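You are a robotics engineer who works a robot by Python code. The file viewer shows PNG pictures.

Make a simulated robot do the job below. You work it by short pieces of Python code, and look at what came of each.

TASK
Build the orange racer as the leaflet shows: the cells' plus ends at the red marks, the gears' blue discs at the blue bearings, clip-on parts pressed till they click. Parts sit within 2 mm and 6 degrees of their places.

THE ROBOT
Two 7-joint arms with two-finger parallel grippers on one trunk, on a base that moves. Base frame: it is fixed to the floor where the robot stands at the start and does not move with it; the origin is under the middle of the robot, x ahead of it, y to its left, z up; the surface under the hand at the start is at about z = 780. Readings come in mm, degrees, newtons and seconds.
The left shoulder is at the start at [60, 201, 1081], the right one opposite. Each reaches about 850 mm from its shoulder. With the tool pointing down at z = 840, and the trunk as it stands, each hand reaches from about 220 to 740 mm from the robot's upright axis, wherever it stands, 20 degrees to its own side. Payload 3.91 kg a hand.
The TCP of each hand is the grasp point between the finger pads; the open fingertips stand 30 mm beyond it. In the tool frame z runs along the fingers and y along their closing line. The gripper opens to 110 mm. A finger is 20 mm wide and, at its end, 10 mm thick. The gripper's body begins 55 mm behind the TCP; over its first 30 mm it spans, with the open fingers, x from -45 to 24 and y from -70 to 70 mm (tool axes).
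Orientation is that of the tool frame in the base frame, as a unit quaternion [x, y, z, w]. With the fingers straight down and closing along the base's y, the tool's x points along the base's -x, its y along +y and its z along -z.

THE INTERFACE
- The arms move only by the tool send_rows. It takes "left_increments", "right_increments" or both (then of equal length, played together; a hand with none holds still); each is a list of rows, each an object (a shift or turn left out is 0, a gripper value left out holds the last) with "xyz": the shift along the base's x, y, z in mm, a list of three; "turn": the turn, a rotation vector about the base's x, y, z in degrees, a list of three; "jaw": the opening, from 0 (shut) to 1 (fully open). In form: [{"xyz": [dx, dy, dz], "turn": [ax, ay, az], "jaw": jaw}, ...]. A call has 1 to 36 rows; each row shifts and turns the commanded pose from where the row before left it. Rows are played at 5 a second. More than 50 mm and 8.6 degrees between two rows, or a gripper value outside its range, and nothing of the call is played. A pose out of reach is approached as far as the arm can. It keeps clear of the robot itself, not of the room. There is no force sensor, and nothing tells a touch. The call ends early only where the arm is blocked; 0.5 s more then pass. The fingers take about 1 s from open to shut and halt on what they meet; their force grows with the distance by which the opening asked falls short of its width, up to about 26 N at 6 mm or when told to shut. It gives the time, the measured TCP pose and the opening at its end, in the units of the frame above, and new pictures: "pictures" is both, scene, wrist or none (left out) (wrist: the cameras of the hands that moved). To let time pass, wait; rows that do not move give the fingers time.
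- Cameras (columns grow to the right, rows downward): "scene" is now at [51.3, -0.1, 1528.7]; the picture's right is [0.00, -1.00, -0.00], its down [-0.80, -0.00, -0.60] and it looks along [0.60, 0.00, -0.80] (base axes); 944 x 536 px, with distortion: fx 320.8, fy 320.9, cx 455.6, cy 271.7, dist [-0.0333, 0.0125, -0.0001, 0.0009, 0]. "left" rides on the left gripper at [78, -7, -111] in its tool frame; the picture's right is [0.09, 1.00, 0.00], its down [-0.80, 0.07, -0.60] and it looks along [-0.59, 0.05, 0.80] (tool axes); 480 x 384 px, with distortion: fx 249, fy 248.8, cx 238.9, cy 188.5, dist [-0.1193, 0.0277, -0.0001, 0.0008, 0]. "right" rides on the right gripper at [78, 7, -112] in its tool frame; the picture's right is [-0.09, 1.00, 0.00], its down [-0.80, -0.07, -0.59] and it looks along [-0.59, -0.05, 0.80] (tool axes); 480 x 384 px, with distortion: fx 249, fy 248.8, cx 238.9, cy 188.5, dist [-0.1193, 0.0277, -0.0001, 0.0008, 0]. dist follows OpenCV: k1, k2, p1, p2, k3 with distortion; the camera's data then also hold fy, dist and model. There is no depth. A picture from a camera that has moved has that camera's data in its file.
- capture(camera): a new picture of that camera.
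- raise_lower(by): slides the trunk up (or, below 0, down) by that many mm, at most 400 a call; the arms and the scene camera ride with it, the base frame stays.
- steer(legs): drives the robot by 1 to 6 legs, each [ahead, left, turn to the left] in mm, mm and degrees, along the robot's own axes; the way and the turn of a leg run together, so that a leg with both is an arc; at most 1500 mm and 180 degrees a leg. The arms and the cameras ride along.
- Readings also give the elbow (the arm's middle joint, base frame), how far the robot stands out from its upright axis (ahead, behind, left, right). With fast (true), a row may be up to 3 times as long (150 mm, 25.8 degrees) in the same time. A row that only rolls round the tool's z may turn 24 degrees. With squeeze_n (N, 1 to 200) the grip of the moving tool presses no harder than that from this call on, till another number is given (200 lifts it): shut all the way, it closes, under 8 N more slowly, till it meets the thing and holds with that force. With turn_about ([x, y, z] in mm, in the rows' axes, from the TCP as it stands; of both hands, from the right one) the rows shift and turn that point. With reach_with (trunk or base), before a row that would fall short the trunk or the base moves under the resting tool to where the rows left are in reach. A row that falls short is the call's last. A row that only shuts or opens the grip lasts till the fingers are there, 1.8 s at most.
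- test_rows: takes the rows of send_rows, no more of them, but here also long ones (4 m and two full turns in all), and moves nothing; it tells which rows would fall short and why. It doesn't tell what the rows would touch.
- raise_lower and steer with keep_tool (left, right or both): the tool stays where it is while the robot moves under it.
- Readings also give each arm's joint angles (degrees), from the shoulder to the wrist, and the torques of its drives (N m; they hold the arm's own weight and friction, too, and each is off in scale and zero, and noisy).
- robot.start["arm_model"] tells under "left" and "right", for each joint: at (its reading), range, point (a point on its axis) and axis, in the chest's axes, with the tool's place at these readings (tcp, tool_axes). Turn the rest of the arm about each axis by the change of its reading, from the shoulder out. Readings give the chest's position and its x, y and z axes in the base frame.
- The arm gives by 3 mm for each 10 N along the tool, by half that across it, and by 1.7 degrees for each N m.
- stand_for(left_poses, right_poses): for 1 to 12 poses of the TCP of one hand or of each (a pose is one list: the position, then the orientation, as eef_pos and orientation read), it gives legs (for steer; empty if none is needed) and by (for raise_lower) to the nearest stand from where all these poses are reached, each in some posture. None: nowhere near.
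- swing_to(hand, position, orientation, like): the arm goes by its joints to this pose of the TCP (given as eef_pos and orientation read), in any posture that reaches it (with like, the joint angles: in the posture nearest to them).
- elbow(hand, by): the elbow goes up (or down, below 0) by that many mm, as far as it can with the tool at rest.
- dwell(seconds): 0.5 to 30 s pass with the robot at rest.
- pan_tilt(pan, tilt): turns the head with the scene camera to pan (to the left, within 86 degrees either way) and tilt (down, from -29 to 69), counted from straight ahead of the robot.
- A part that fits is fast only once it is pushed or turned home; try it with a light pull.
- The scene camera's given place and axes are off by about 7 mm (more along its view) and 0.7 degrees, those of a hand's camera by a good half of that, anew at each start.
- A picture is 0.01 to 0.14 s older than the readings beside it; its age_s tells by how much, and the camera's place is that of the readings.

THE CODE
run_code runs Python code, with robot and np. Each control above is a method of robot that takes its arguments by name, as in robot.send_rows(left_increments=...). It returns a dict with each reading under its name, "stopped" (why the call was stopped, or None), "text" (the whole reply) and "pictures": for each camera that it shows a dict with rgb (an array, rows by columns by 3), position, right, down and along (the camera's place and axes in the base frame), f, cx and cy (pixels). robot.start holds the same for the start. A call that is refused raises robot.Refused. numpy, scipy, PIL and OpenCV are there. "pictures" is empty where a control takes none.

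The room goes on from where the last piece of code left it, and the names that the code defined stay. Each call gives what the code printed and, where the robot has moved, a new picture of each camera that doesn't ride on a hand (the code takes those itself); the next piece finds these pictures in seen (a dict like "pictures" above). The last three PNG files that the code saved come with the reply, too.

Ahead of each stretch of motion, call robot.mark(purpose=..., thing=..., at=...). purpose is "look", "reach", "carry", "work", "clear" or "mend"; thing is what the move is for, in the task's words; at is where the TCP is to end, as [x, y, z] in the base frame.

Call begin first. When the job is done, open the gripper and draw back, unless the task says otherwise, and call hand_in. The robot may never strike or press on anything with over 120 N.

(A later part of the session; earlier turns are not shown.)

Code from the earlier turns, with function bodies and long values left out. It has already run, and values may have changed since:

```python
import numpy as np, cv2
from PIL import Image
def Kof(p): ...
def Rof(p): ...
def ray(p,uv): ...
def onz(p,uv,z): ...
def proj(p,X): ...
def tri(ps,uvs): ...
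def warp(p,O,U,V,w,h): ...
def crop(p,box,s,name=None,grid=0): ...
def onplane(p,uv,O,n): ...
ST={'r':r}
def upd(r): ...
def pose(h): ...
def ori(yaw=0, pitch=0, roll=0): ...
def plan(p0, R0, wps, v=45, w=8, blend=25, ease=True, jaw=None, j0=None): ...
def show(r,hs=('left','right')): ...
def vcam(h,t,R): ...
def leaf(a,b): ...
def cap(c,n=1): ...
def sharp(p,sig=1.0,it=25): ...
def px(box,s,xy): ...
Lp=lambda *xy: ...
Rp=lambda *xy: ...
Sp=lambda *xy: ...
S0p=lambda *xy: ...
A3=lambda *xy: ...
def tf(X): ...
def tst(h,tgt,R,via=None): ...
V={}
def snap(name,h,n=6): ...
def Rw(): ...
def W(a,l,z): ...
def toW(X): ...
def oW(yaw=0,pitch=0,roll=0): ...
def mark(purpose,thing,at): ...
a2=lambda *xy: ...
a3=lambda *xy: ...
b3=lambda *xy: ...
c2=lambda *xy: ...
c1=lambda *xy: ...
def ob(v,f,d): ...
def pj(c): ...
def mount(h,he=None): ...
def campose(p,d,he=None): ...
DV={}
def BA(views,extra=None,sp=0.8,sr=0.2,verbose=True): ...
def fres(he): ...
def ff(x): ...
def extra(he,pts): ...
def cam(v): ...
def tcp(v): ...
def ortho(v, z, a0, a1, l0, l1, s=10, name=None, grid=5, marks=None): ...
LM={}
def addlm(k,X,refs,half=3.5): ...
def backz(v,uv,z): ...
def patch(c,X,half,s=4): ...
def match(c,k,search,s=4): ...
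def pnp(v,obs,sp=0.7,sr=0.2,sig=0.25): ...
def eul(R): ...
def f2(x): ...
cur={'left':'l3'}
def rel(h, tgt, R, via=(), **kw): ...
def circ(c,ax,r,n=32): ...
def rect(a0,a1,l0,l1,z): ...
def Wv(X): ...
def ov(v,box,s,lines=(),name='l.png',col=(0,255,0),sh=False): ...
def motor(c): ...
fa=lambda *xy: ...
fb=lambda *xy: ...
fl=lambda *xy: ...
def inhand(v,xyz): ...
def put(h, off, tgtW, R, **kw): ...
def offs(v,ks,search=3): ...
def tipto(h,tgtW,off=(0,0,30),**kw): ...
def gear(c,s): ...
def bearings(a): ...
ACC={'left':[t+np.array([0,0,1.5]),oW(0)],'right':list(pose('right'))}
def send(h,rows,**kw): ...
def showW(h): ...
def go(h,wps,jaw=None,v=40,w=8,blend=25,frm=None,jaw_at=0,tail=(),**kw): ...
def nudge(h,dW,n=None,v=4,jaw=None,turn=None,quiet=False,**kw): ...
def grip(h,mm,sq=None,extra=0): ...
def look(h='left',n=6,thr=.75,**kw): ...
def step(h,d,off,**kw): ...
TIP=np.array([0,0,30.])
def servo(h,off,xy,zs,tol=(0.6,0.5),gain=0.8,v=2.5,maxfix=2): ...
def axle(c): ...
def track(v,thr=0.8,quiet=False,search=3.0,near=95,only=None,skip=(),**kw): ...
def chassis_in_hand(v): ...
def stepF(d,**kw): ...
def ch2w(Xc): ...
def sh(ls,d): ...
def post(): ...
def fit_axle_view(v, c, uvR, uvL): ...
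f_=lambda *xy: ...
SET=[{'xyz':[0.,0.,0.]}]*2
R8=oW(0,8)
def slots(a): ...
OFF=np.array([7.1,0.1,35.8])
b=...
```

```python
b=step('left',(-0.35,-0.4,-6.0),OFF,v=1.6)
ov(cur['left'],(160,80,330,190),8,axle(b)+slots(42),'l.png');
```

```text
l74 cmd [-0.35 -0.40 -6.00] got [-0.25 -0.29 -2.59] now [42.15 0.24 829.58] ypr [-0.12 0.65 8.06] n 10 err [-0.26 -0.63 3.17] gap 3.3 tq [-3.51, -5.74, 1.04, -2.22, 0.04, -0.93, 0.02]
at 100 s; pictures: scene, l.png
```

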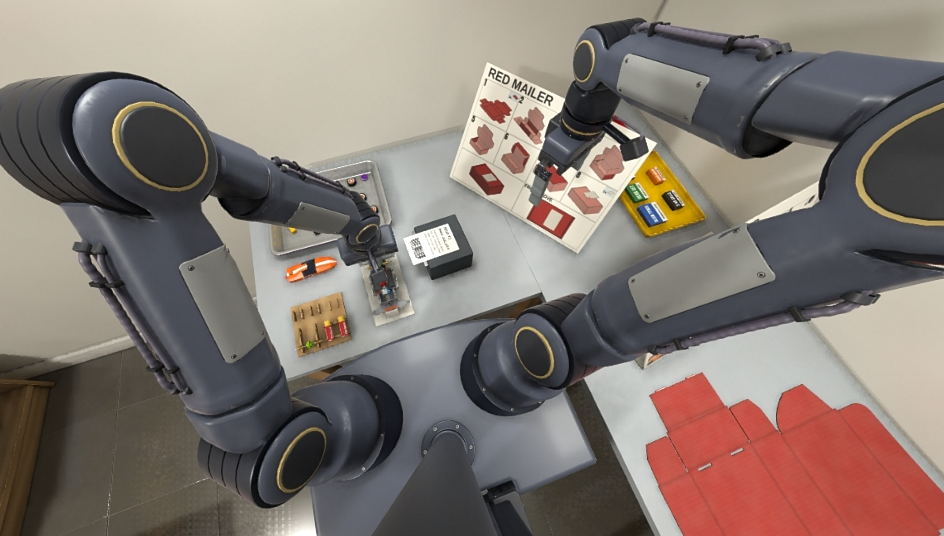

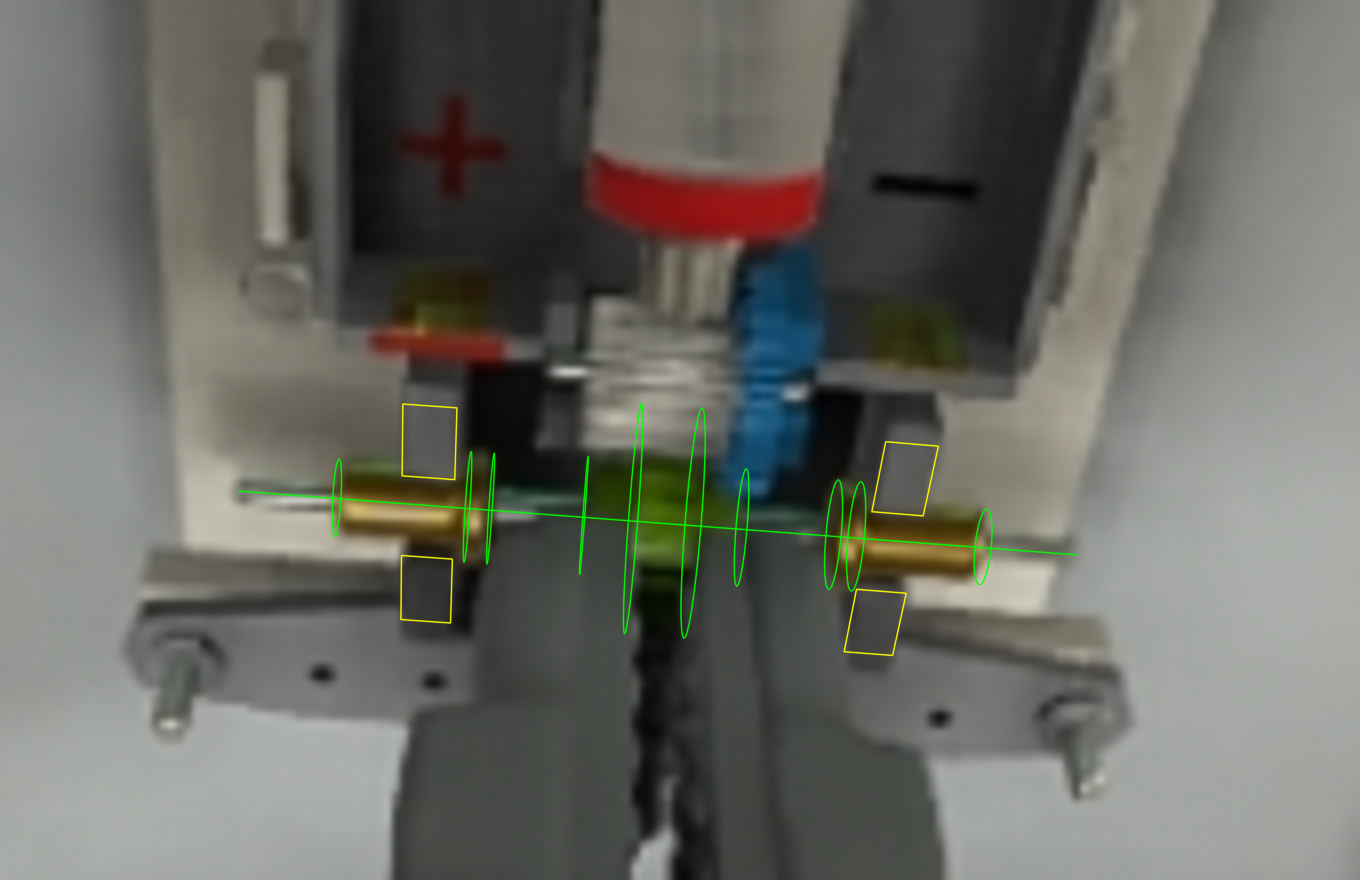

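```python
mark('work','axle',W(44,0,864))
b=step('left',(0,0,-3.5),OFF,v=1.2)
ov(cur['left'],(160,80,330,190),8,axle(b)+slots(42),'l.png');
```

```text
l75 cmd [0.00 0.00 -3.50] got [0.11 -0.04 -0.34] now [42.26 0.20 829.24] ypr [-0.15 0.58 8.58] n 10 err [-0.48 -0.62 6.35] gap 3.5 tq [-2.43, -3.7, 0.03, -0.47, 0.03, -0.91, 0.05]
at 100 s; pictures: scene, l.png
```

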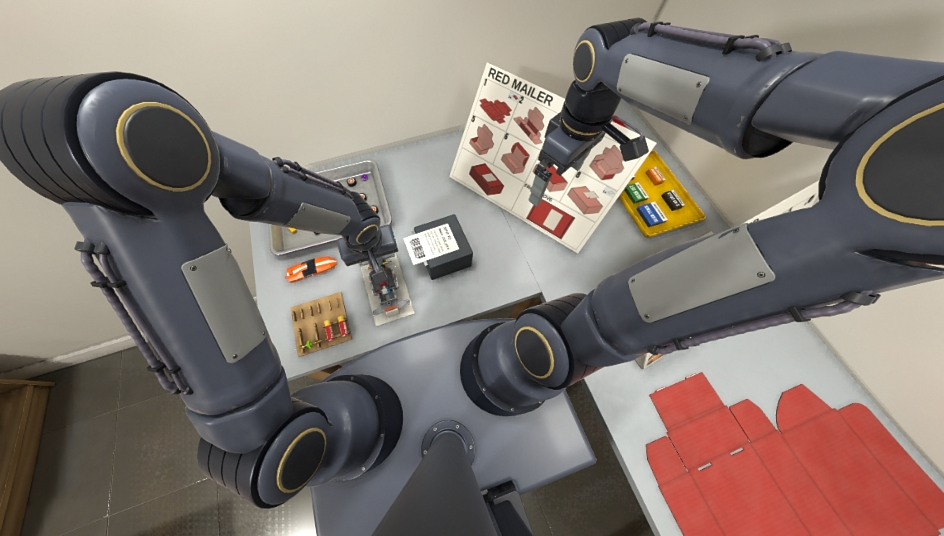

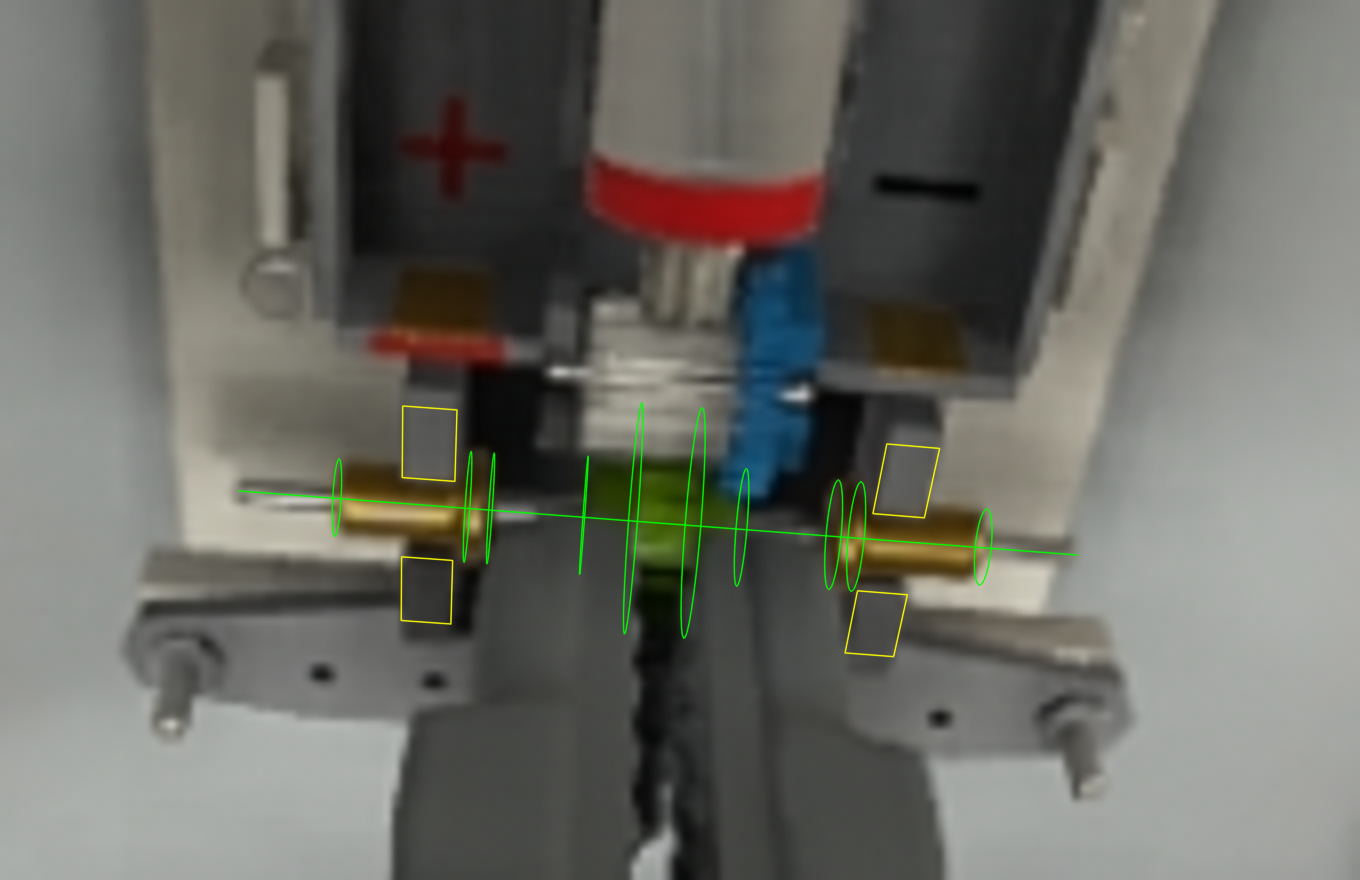

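```python
def fl_(z,c): return [(rect(-45.7,-38.3,16,20,z),c),(rect(-45.7,-38.3,-20,-16,z),c)]
ls=slots(-42)+fl_(824,(0,255,0))+fl_(826,(255,0,0))
def around(v,X,hw,hh,s,ls,**kw):
    uv=proj(cam(v),[W(*X)])[0]; x0=int(uv[0]-hw);y0=int(uv[1]-hh); return ov(v,(x0,y0,x0+2*hw,y0+2*hh),s,ls,None,**kw)
ims=[np.hstack([around(v,(-42,l,827),18,18,16,ls),around(v,(-42,l,827),18,18,16,[],sh=True)]) for v,l in [('l34',18),('l3',18),('l34',-18)]]
Image.fromarray(np.vstack(ims)).save('l.png')
```

```text
at 100 s; pictures: l.png
```

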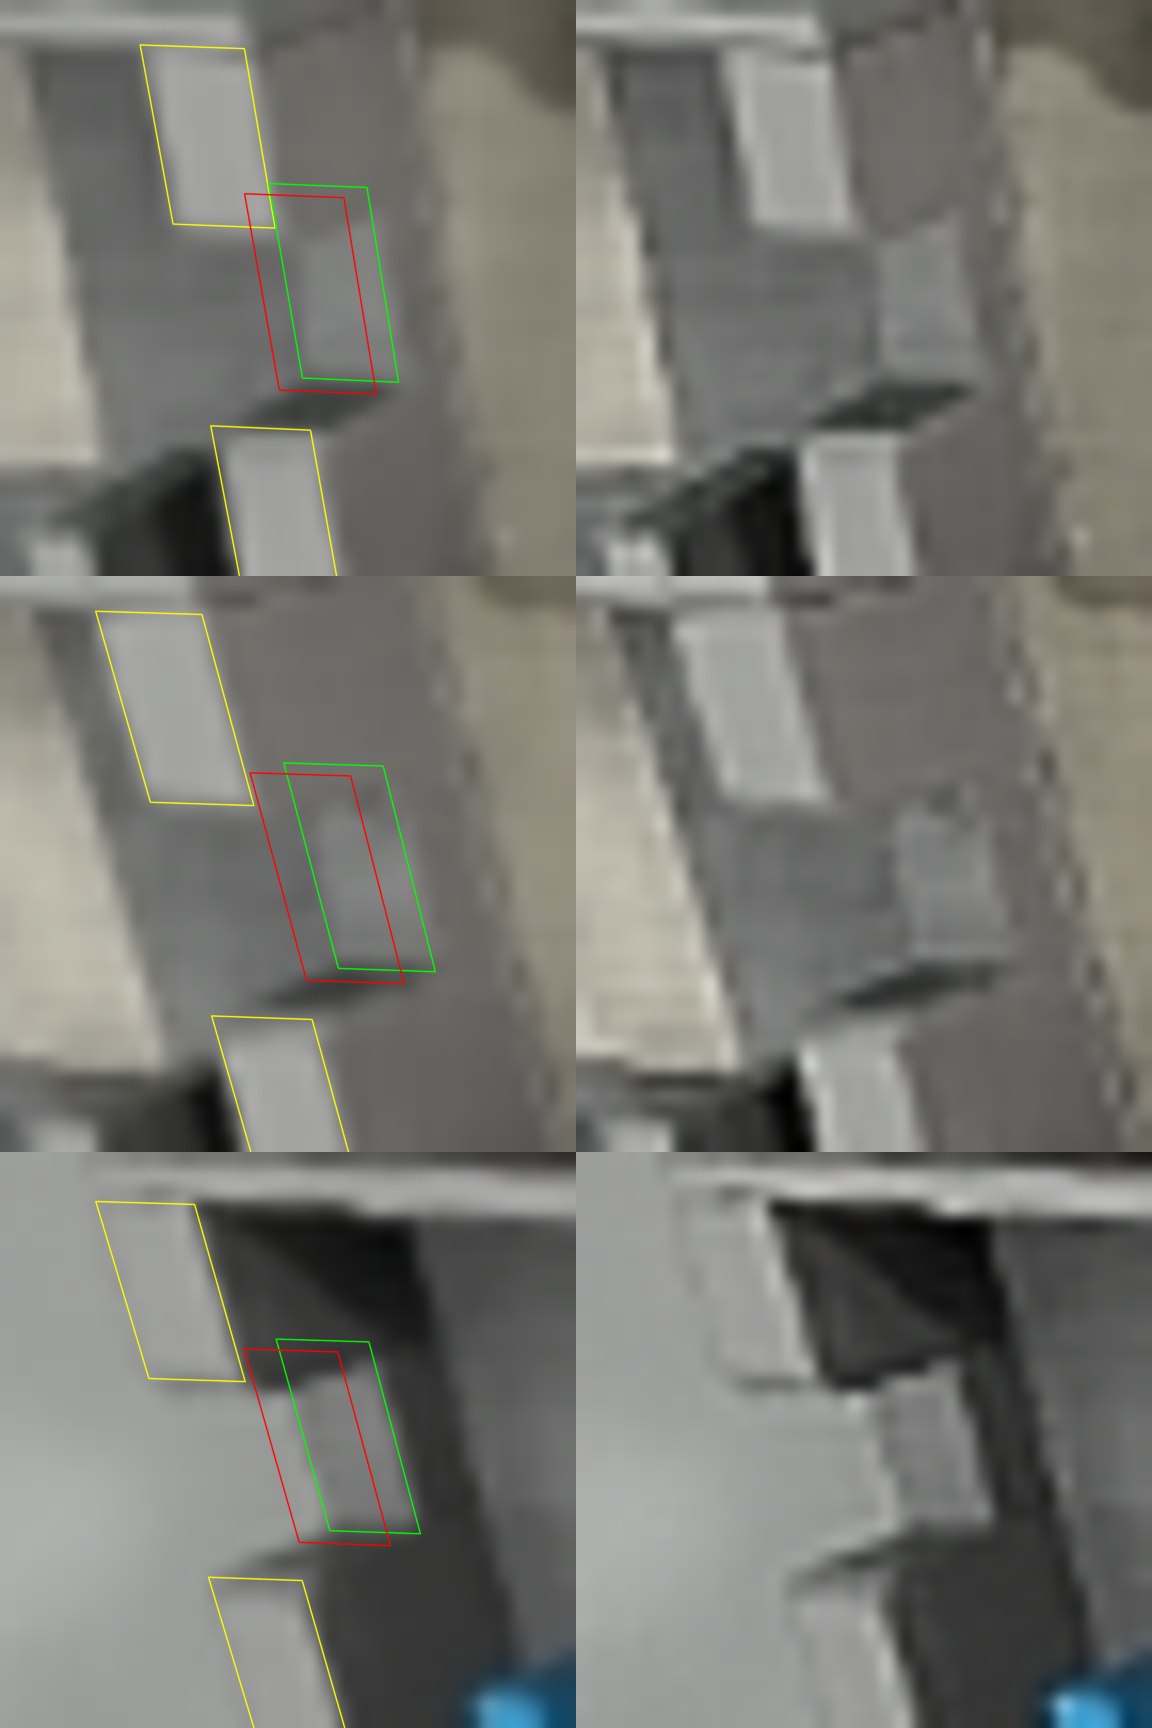

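```python
b=step('left',(0,0,-4.0),OFF,v=1.4)
ov(cur['left'],(160,80,330,190),8,axle(b)+slots(42),'l.png');
```

```text
l76 cmd [0.00 0.00 -4.00] got [0.08 0.02 -0.26] now [42.34 0.22 828.98] ypr [-0.03 0.59 8.98] n 9 err [-0.65 -0.60 10.10] gap 3.5 tq [-2.69, -1.35, 1.09, 1.61, 0.32, -1.43, 0.05]
at 101 s; pictures: scene, l.png
```

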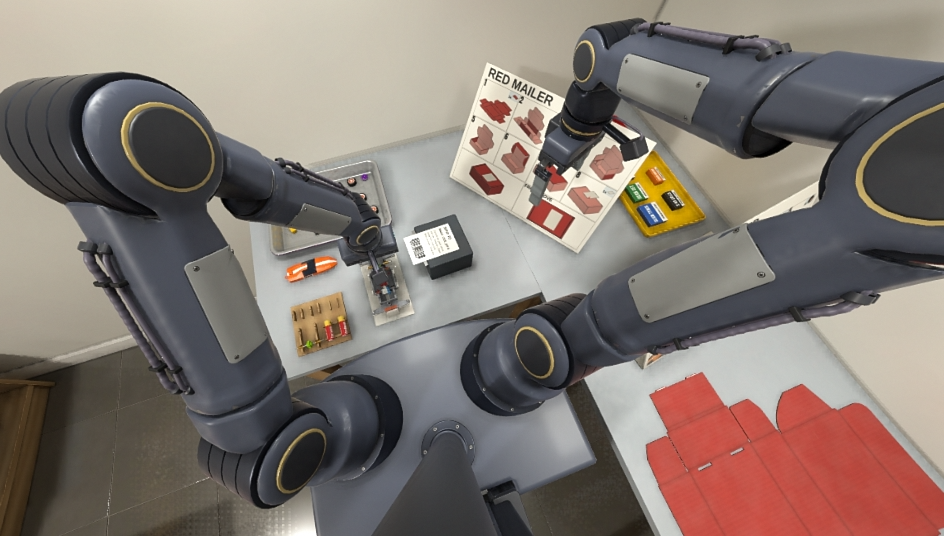

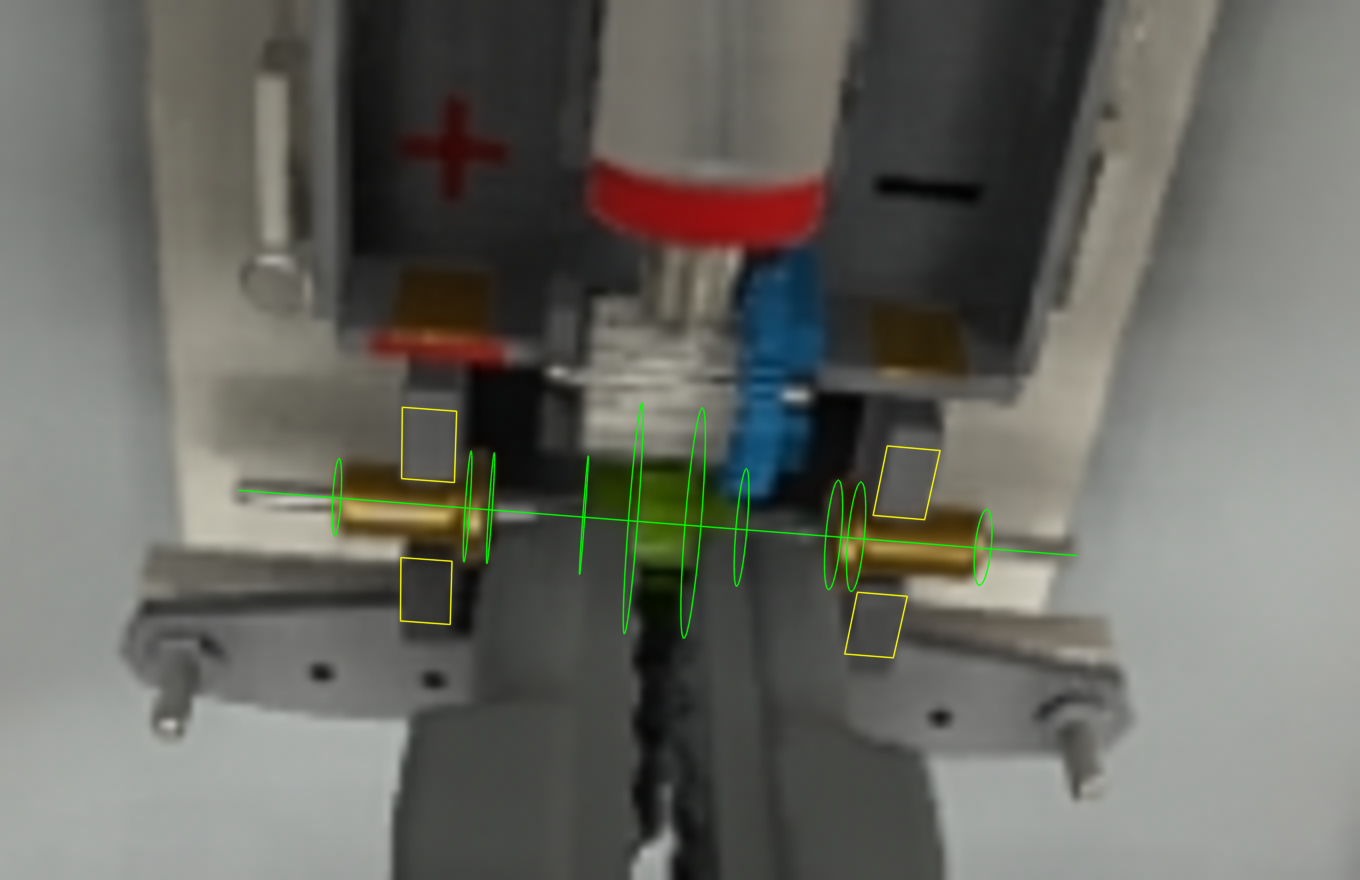

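```python
b=step('left',(0,0,13.5),OFF,v=3.5)
print(ST['r']['left_eef_pos'],f2(DV[cur['left']]))
A=np.hstack([np.array(crop(V[x],(170,60,320,190),6)) for x in ['l74',cur['left']]]);Image.fromarray(A).save('l.png')
```

```text
l77 cmd [0.00 0.00 13.50] got [-0.63 -0.06 2.34] now [41.71 0.16 831.32] ypr [-0.07 0.45 7.84] n 9 err [-0.56 -0.57 -1.09] gap 3.7 tq [-4.15, -8.73, 0.65, -2.37, -0.04, -0.12, 0.11]
[505.0, -126.5, 868.3] [-0.83 -0.72 -0.55 -0.03 0.11 -0.12]
at 102 s; pictures: scene, l.png
```

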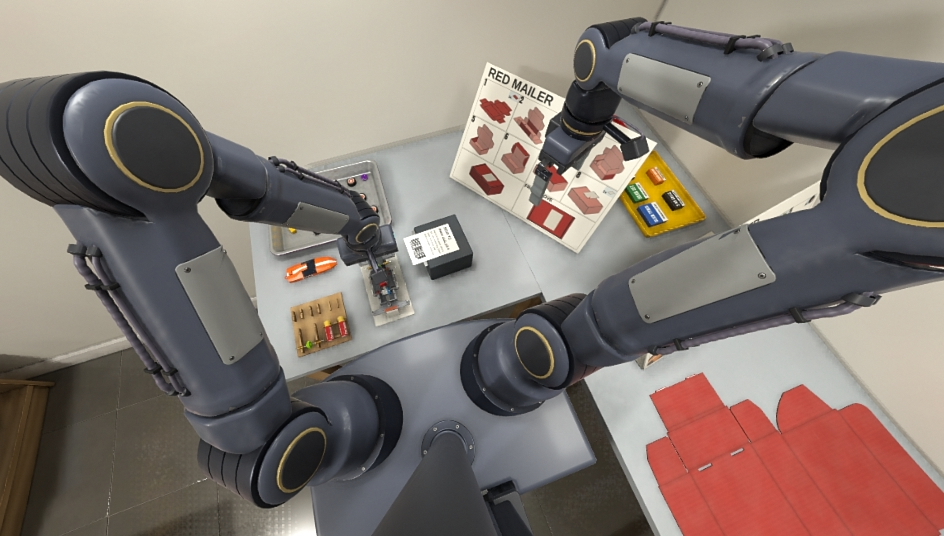

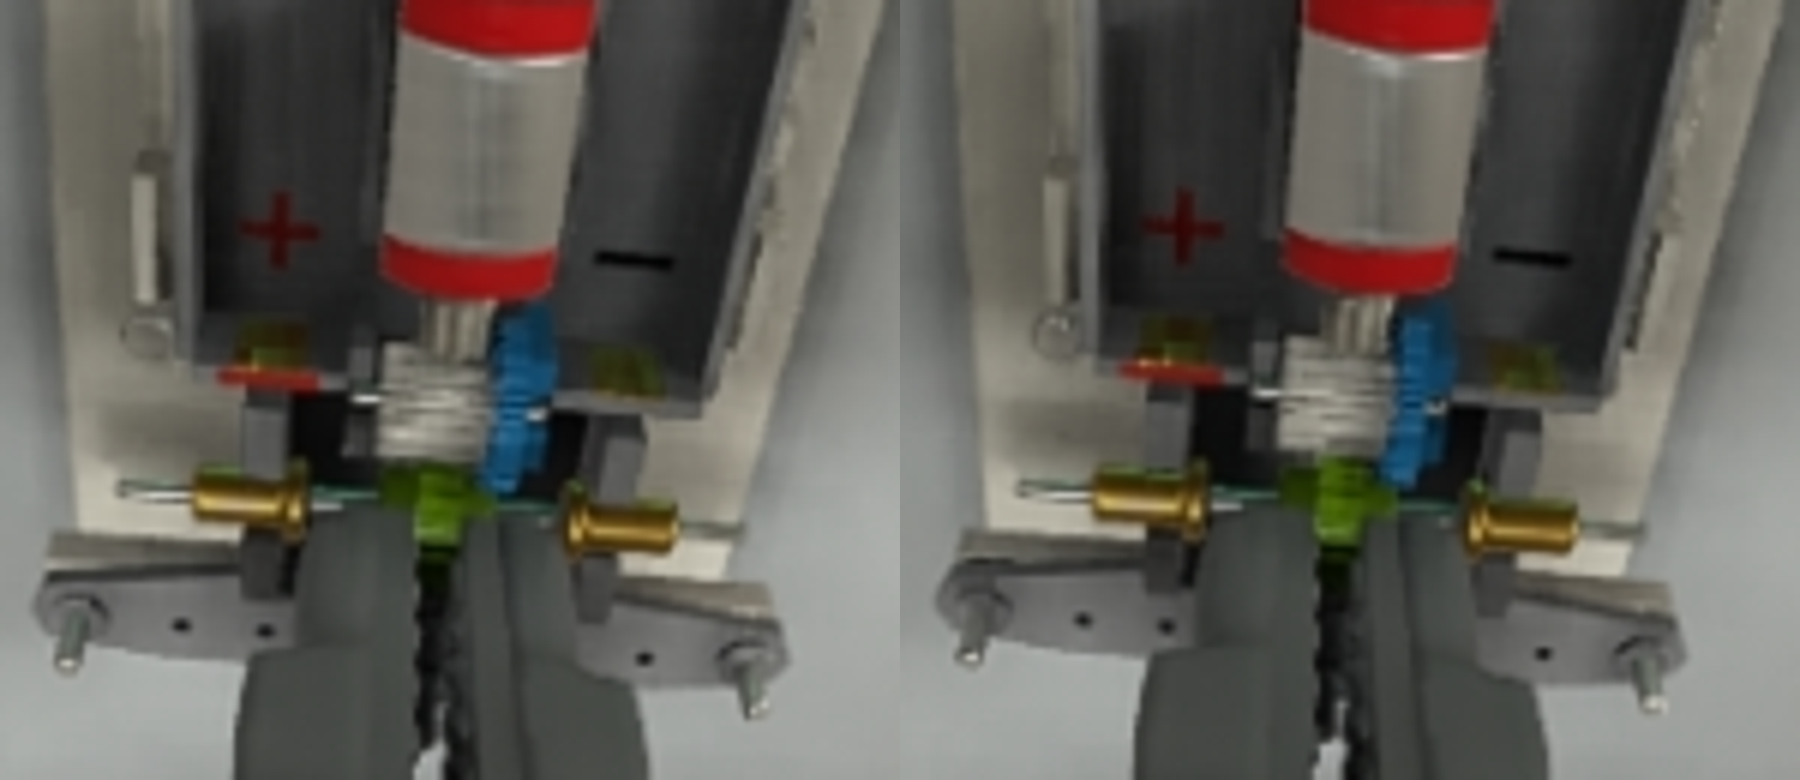

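```python
send('left',[{'xyz':[0,0,-2.2]},{'jaw':9/110}]); showW('left')
v=look()
ov(v,(160,90,330,180),10,axle((42.2,0.2,827))+[(L,(255,0,0)) for L in axle((42.2,0.2,829.3))[:1]],'l.png');
```

```text
left W [ 44.    0.4 866.8] ypr [0.1 0.6 7.9] err [-0.4  0.   0.2] gap 9.3 q [-33.2, 46.6, -7.7, 117.3, -42.6, 24.6, 67.1] tq [-3.64, -8.96, 0.73, -3.38, -0.05, -0.17, 0.06] t 103.3
l78 tip [48.09 0.51 836.73] ypr [-0.12 0.62 7.91] sd [0.09 0.08 0.21] d [-0.10 -0.15 -0.36 -0.00 0.01 -0.18] n 8 bad [] rms [0.20]
at 103 s; pictures: scene, l.png
```

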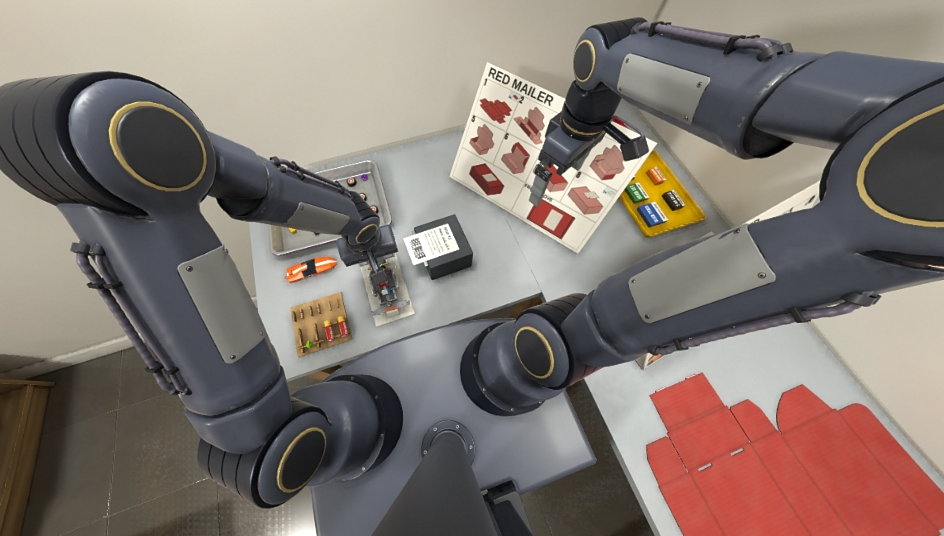

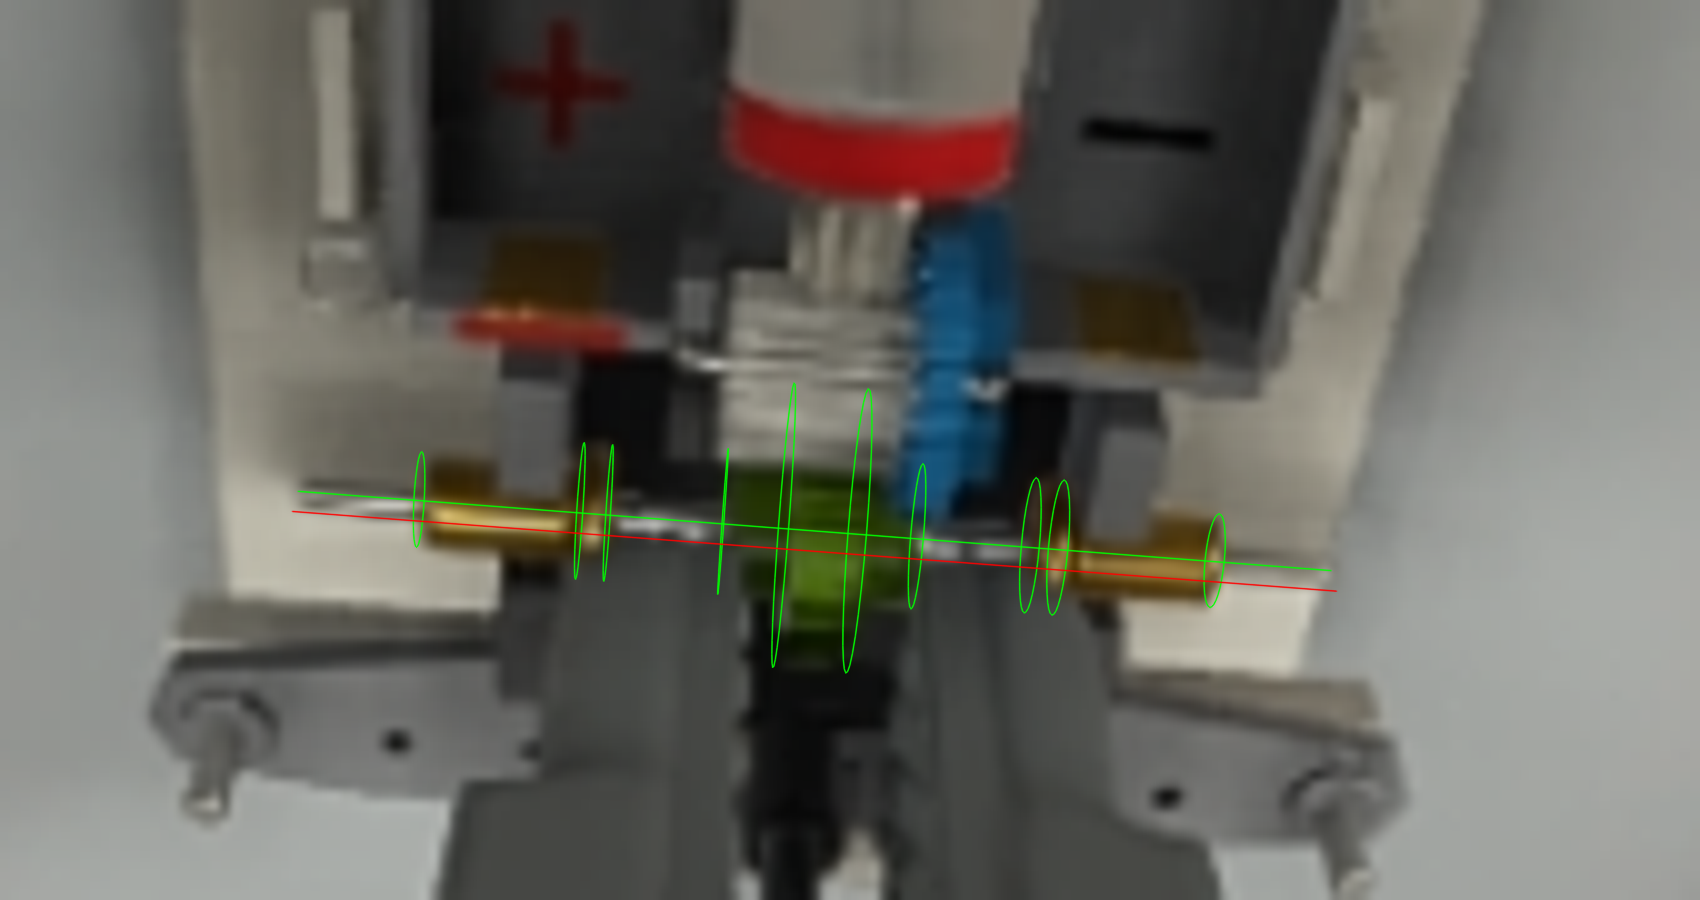

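```python
b=step('left',(0.2,0,-5),TIP,v=1.7)
b=step('left',(0,0,-4),TIP,v=1.5)
ov(cur['left'],(160,90,330,180),10,axle((42.2,0.2,827)),'l.png');
```

```text
l79 cmd [0.20 0.00 -5.00] got [-0.33 -0.41 -2.94] now [47.76 0.10 833.79] ypr [-0.14 0.60 7.87] n 8 err [-0.97 -0.55 1.86] gap 9.2 tq [-3.77, -7.31, 0.44, -2.83, -0.07, -0.5, 0.09]
l80 cmd [0.00 0.00 -4.00] got [0.24 0.01 -0.09] now [48.00 0.11 833.70] ypr [-0.09 0.49 7.93] n 8 err [-0.76 -0.48 5.77] gap 9.2 tq [-2.99, -4.2, 0.56, -0.69, 0.01, -0.98, 0.11]
at 105 s; pictures: scene, l.png
```

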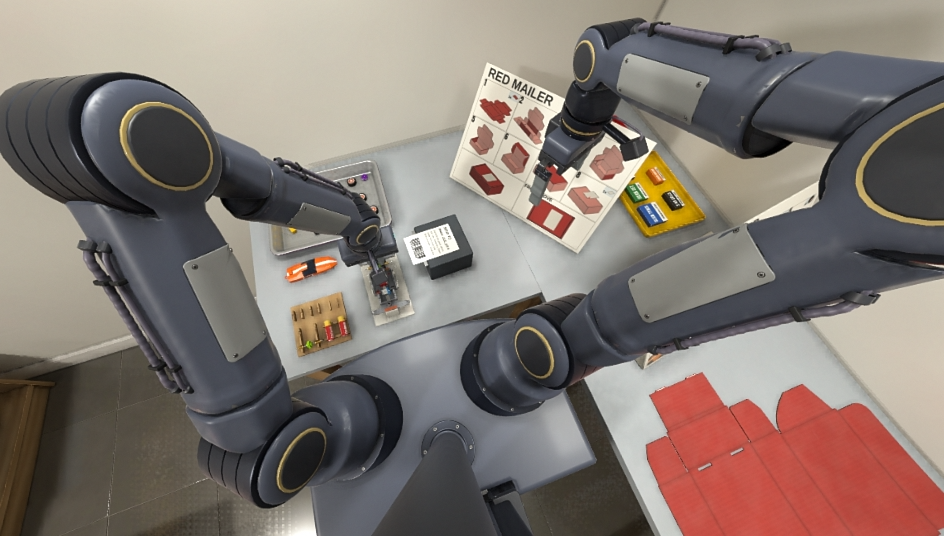

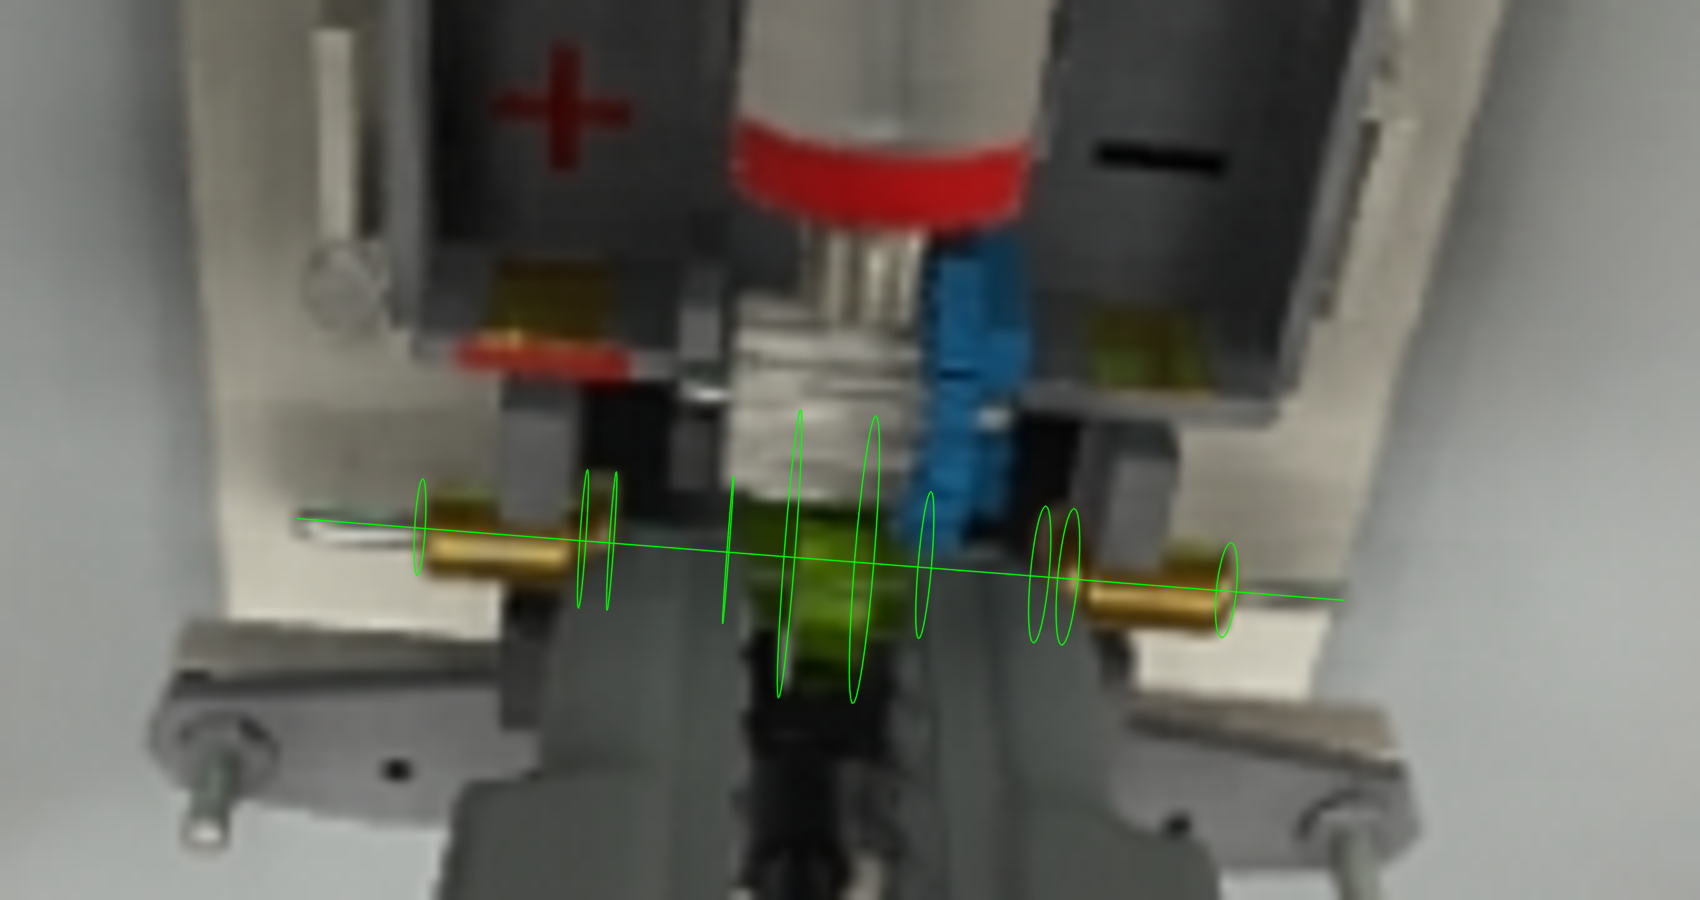

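```python
R=oW(0)
mark('reach','axle',W(-88.2,198,830))
p=toW(ACC['left'][0])
go('left',[(W(p[0]-3,0,893),R8),(W(-88.2,198,880),R),(W(-88.2,198,842),R)],jaw=11,jaw_at=2,v=35,tail=SET)
v=look(); print(f2(V[v]['err']))
ov(v,(150,60,340,200),8,axle((-81.2,198,794.8)),'l.png');
```

```text
left W [-89.  199.1 840.9] ypr [-0.3  0.5 -0.1] err [-0.8  1.1 -1.1] gap 11.2 q [-19.2, 36.7, -35.4, 145.1, -63.6, -0.2, 54.1] tq [-2.76, -5.86, -0.15, 0.55, 0.01, 0.0, -0.02] t 107.5
l81 tip [-88.49 199.01 809.96] ypr [-0.33 0.45 -0.17] sd [0.23 0.21 0.34] d [0.43 -0.55 -0.94 0.03 0.09 -0.04] n 3 bad [] rms [0.29]
[-0.20 0.77 -2.04 0.45 0.17 -0.33]
at 107 s; pictures: scene, l.png
```

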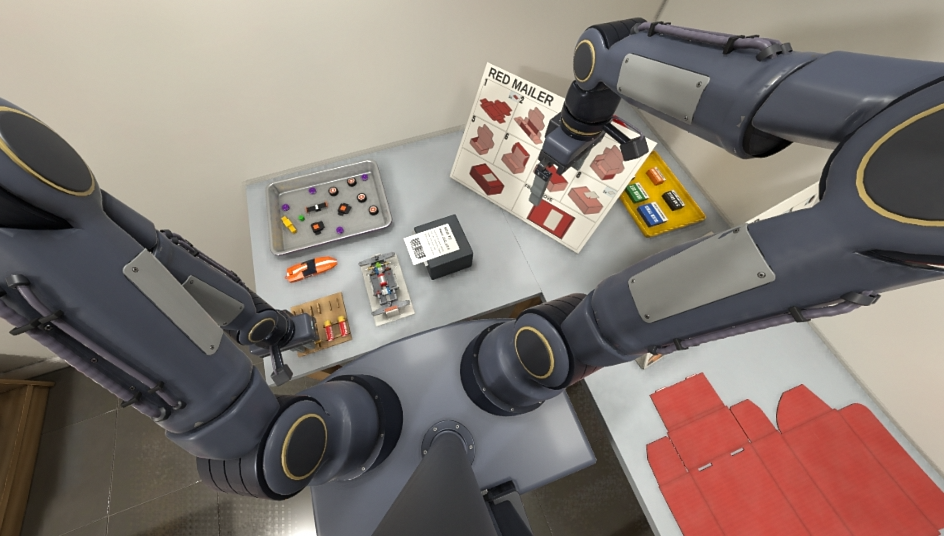

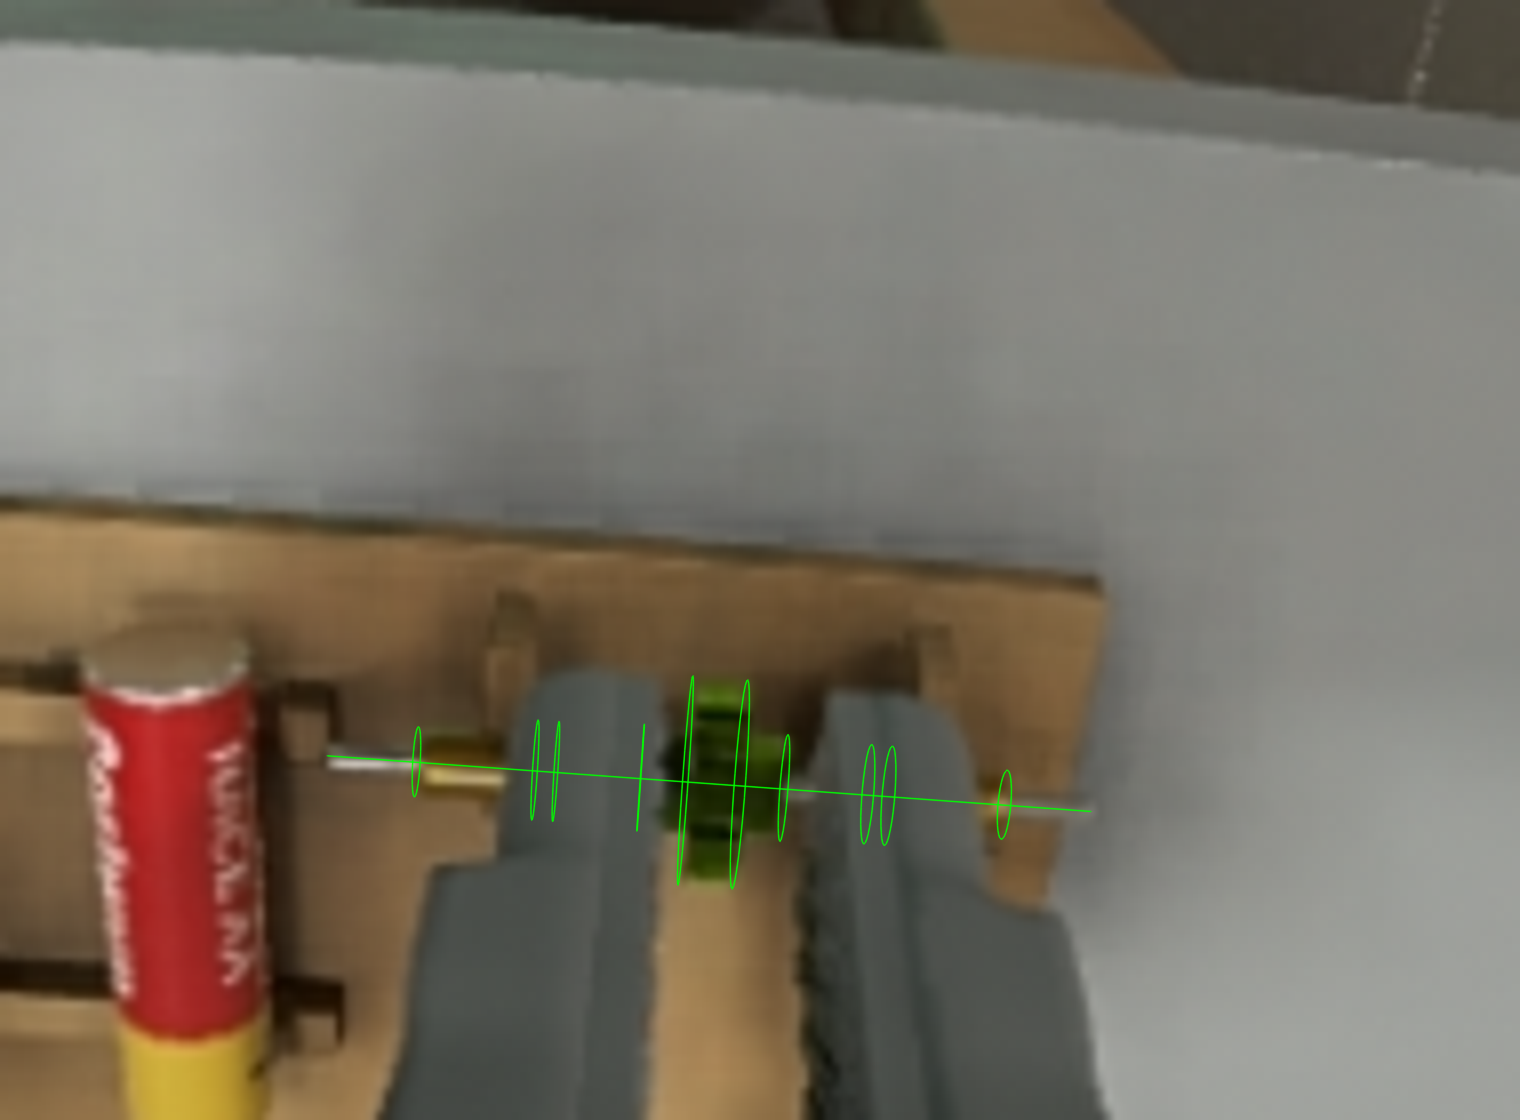

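```python
for k in ['bfL','blk1','blk2']: LM[k]['refs'].append('l81')
b=inhand('l81',TIP)
b=step('left',(-88.2-b[0]-.2,198.1-b[1],800.3-b[2]),TIP,v=2.5)
if abs(b[0]+88.2)<1.3 and b[2]<801.3 and abs(b[1]-198)<1.2:
    grip('left',0,16); v=look()
    t,R_=tcp(v); OFF=R_.inv().apply(W(-81.1,198,794.8)-t); print(f2(OFF))
ov(cur['left'],(170,110,320,190),9,axle((-81.1,198,794.8)),'l.png');
```

```text
l82 cmd [0.09 -0.91 -9.66] got [0.69 -0.98 -8.65] now [-87.80 198.03 801.31] ypr [-0.33 0.63 -0.09] n 4 err [0.35 0.60 -1.03] gap 11.2 tq [-3.43, -6.59, -0.64, 1.32, 0.05, -0.13, 0.01]
at 109 s; pictures: scene, l.png
```

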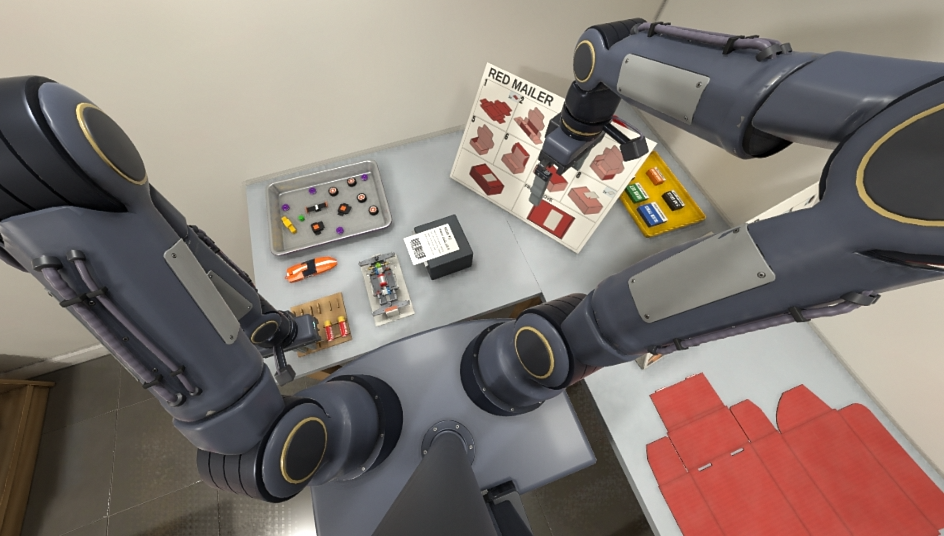

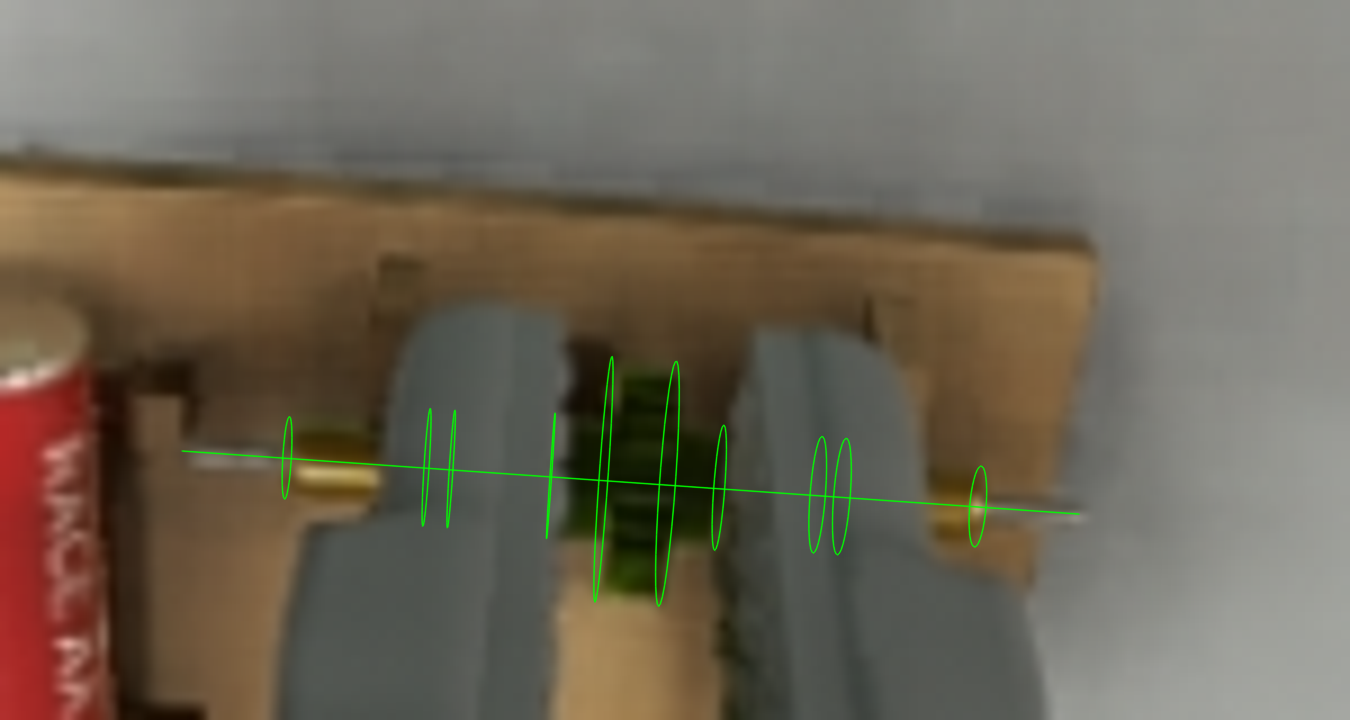

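```python
send('left',[{'xyz':[float(x) for x in Rw().apply([0,0.4,-0.4])]},{'jaw':0}],squeeze_n=16); showW('left')
assert 2.5<ST['r']['left_finger_gap']<4.8
v=look()
t,R_=tcp(v); OFF=R_.inv().apply(W(-80.9,198,794.8)-t); print(f2(OFF)); OFF[1]=0
mark('carry','axle',W(-49,0,864))
p=toW(ACC['left'][0])
go('left',[(W(p[0],p[1],885),R),(W(-49,0,898),R),(W(-42,0,848)-R.apply(OFF),R)],v=30,tail=SET)
v=look(); b=inhand(v,OFF); print(f2(b),f2(V[v]['err']))
ov(v,(160,70,330,200),9,axle(b)+slots(-42),'l.png');
```

```text
left W [-88.  197.9 831.3] ypr [-0.3  0.5 -0.2] err [ 0.1  0.4 -0.6] gap 3.0 q [-22.7, 41.9, -39.8, 144.6, -65.4, -5.5, 57.3] tq [-3.36, -5.64, -0.53, 1.24, 0.05, -0.18, 0.04] t 109.7
l83 tip [-87.68 197.69 800.77] ypr [-0.37 0.66 -0.24] sd [0.17 0.11 0.29] d [0.27 -0.67 -0.53 0.12 -0.01 -0.09] n 5 bad [] rms [0.14]
[-6.81 0.28 35.95]
left W [-48.5  -0.9 883.2] ypr [-0.3  0.5 -0.2] err [ 0.3 -0.9 -0.7] gap 3.5 q [-34.9, 40.8, -0.9, 128.0, -36.5, 28.0, 69.4] tq [-3.34, -7.92, 0.93, -2.28, -0.07, -0.19, 0.02] t 112.2
l84 tip [-49.26 -0.17 852.87] ypr [-0.26 0.46 -0.29] sd [0.18 0.12 0.40] d [-0.46 0.66 -0.33 -0.05 0.11 0.03] n 10 bad [] rms [0.23]
[-42.48 -0.15 846.89] [-0.30 -0.41 -1.08 0.46 0.29 -0.25]
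at 112 s; pictures: scene, l.png
```

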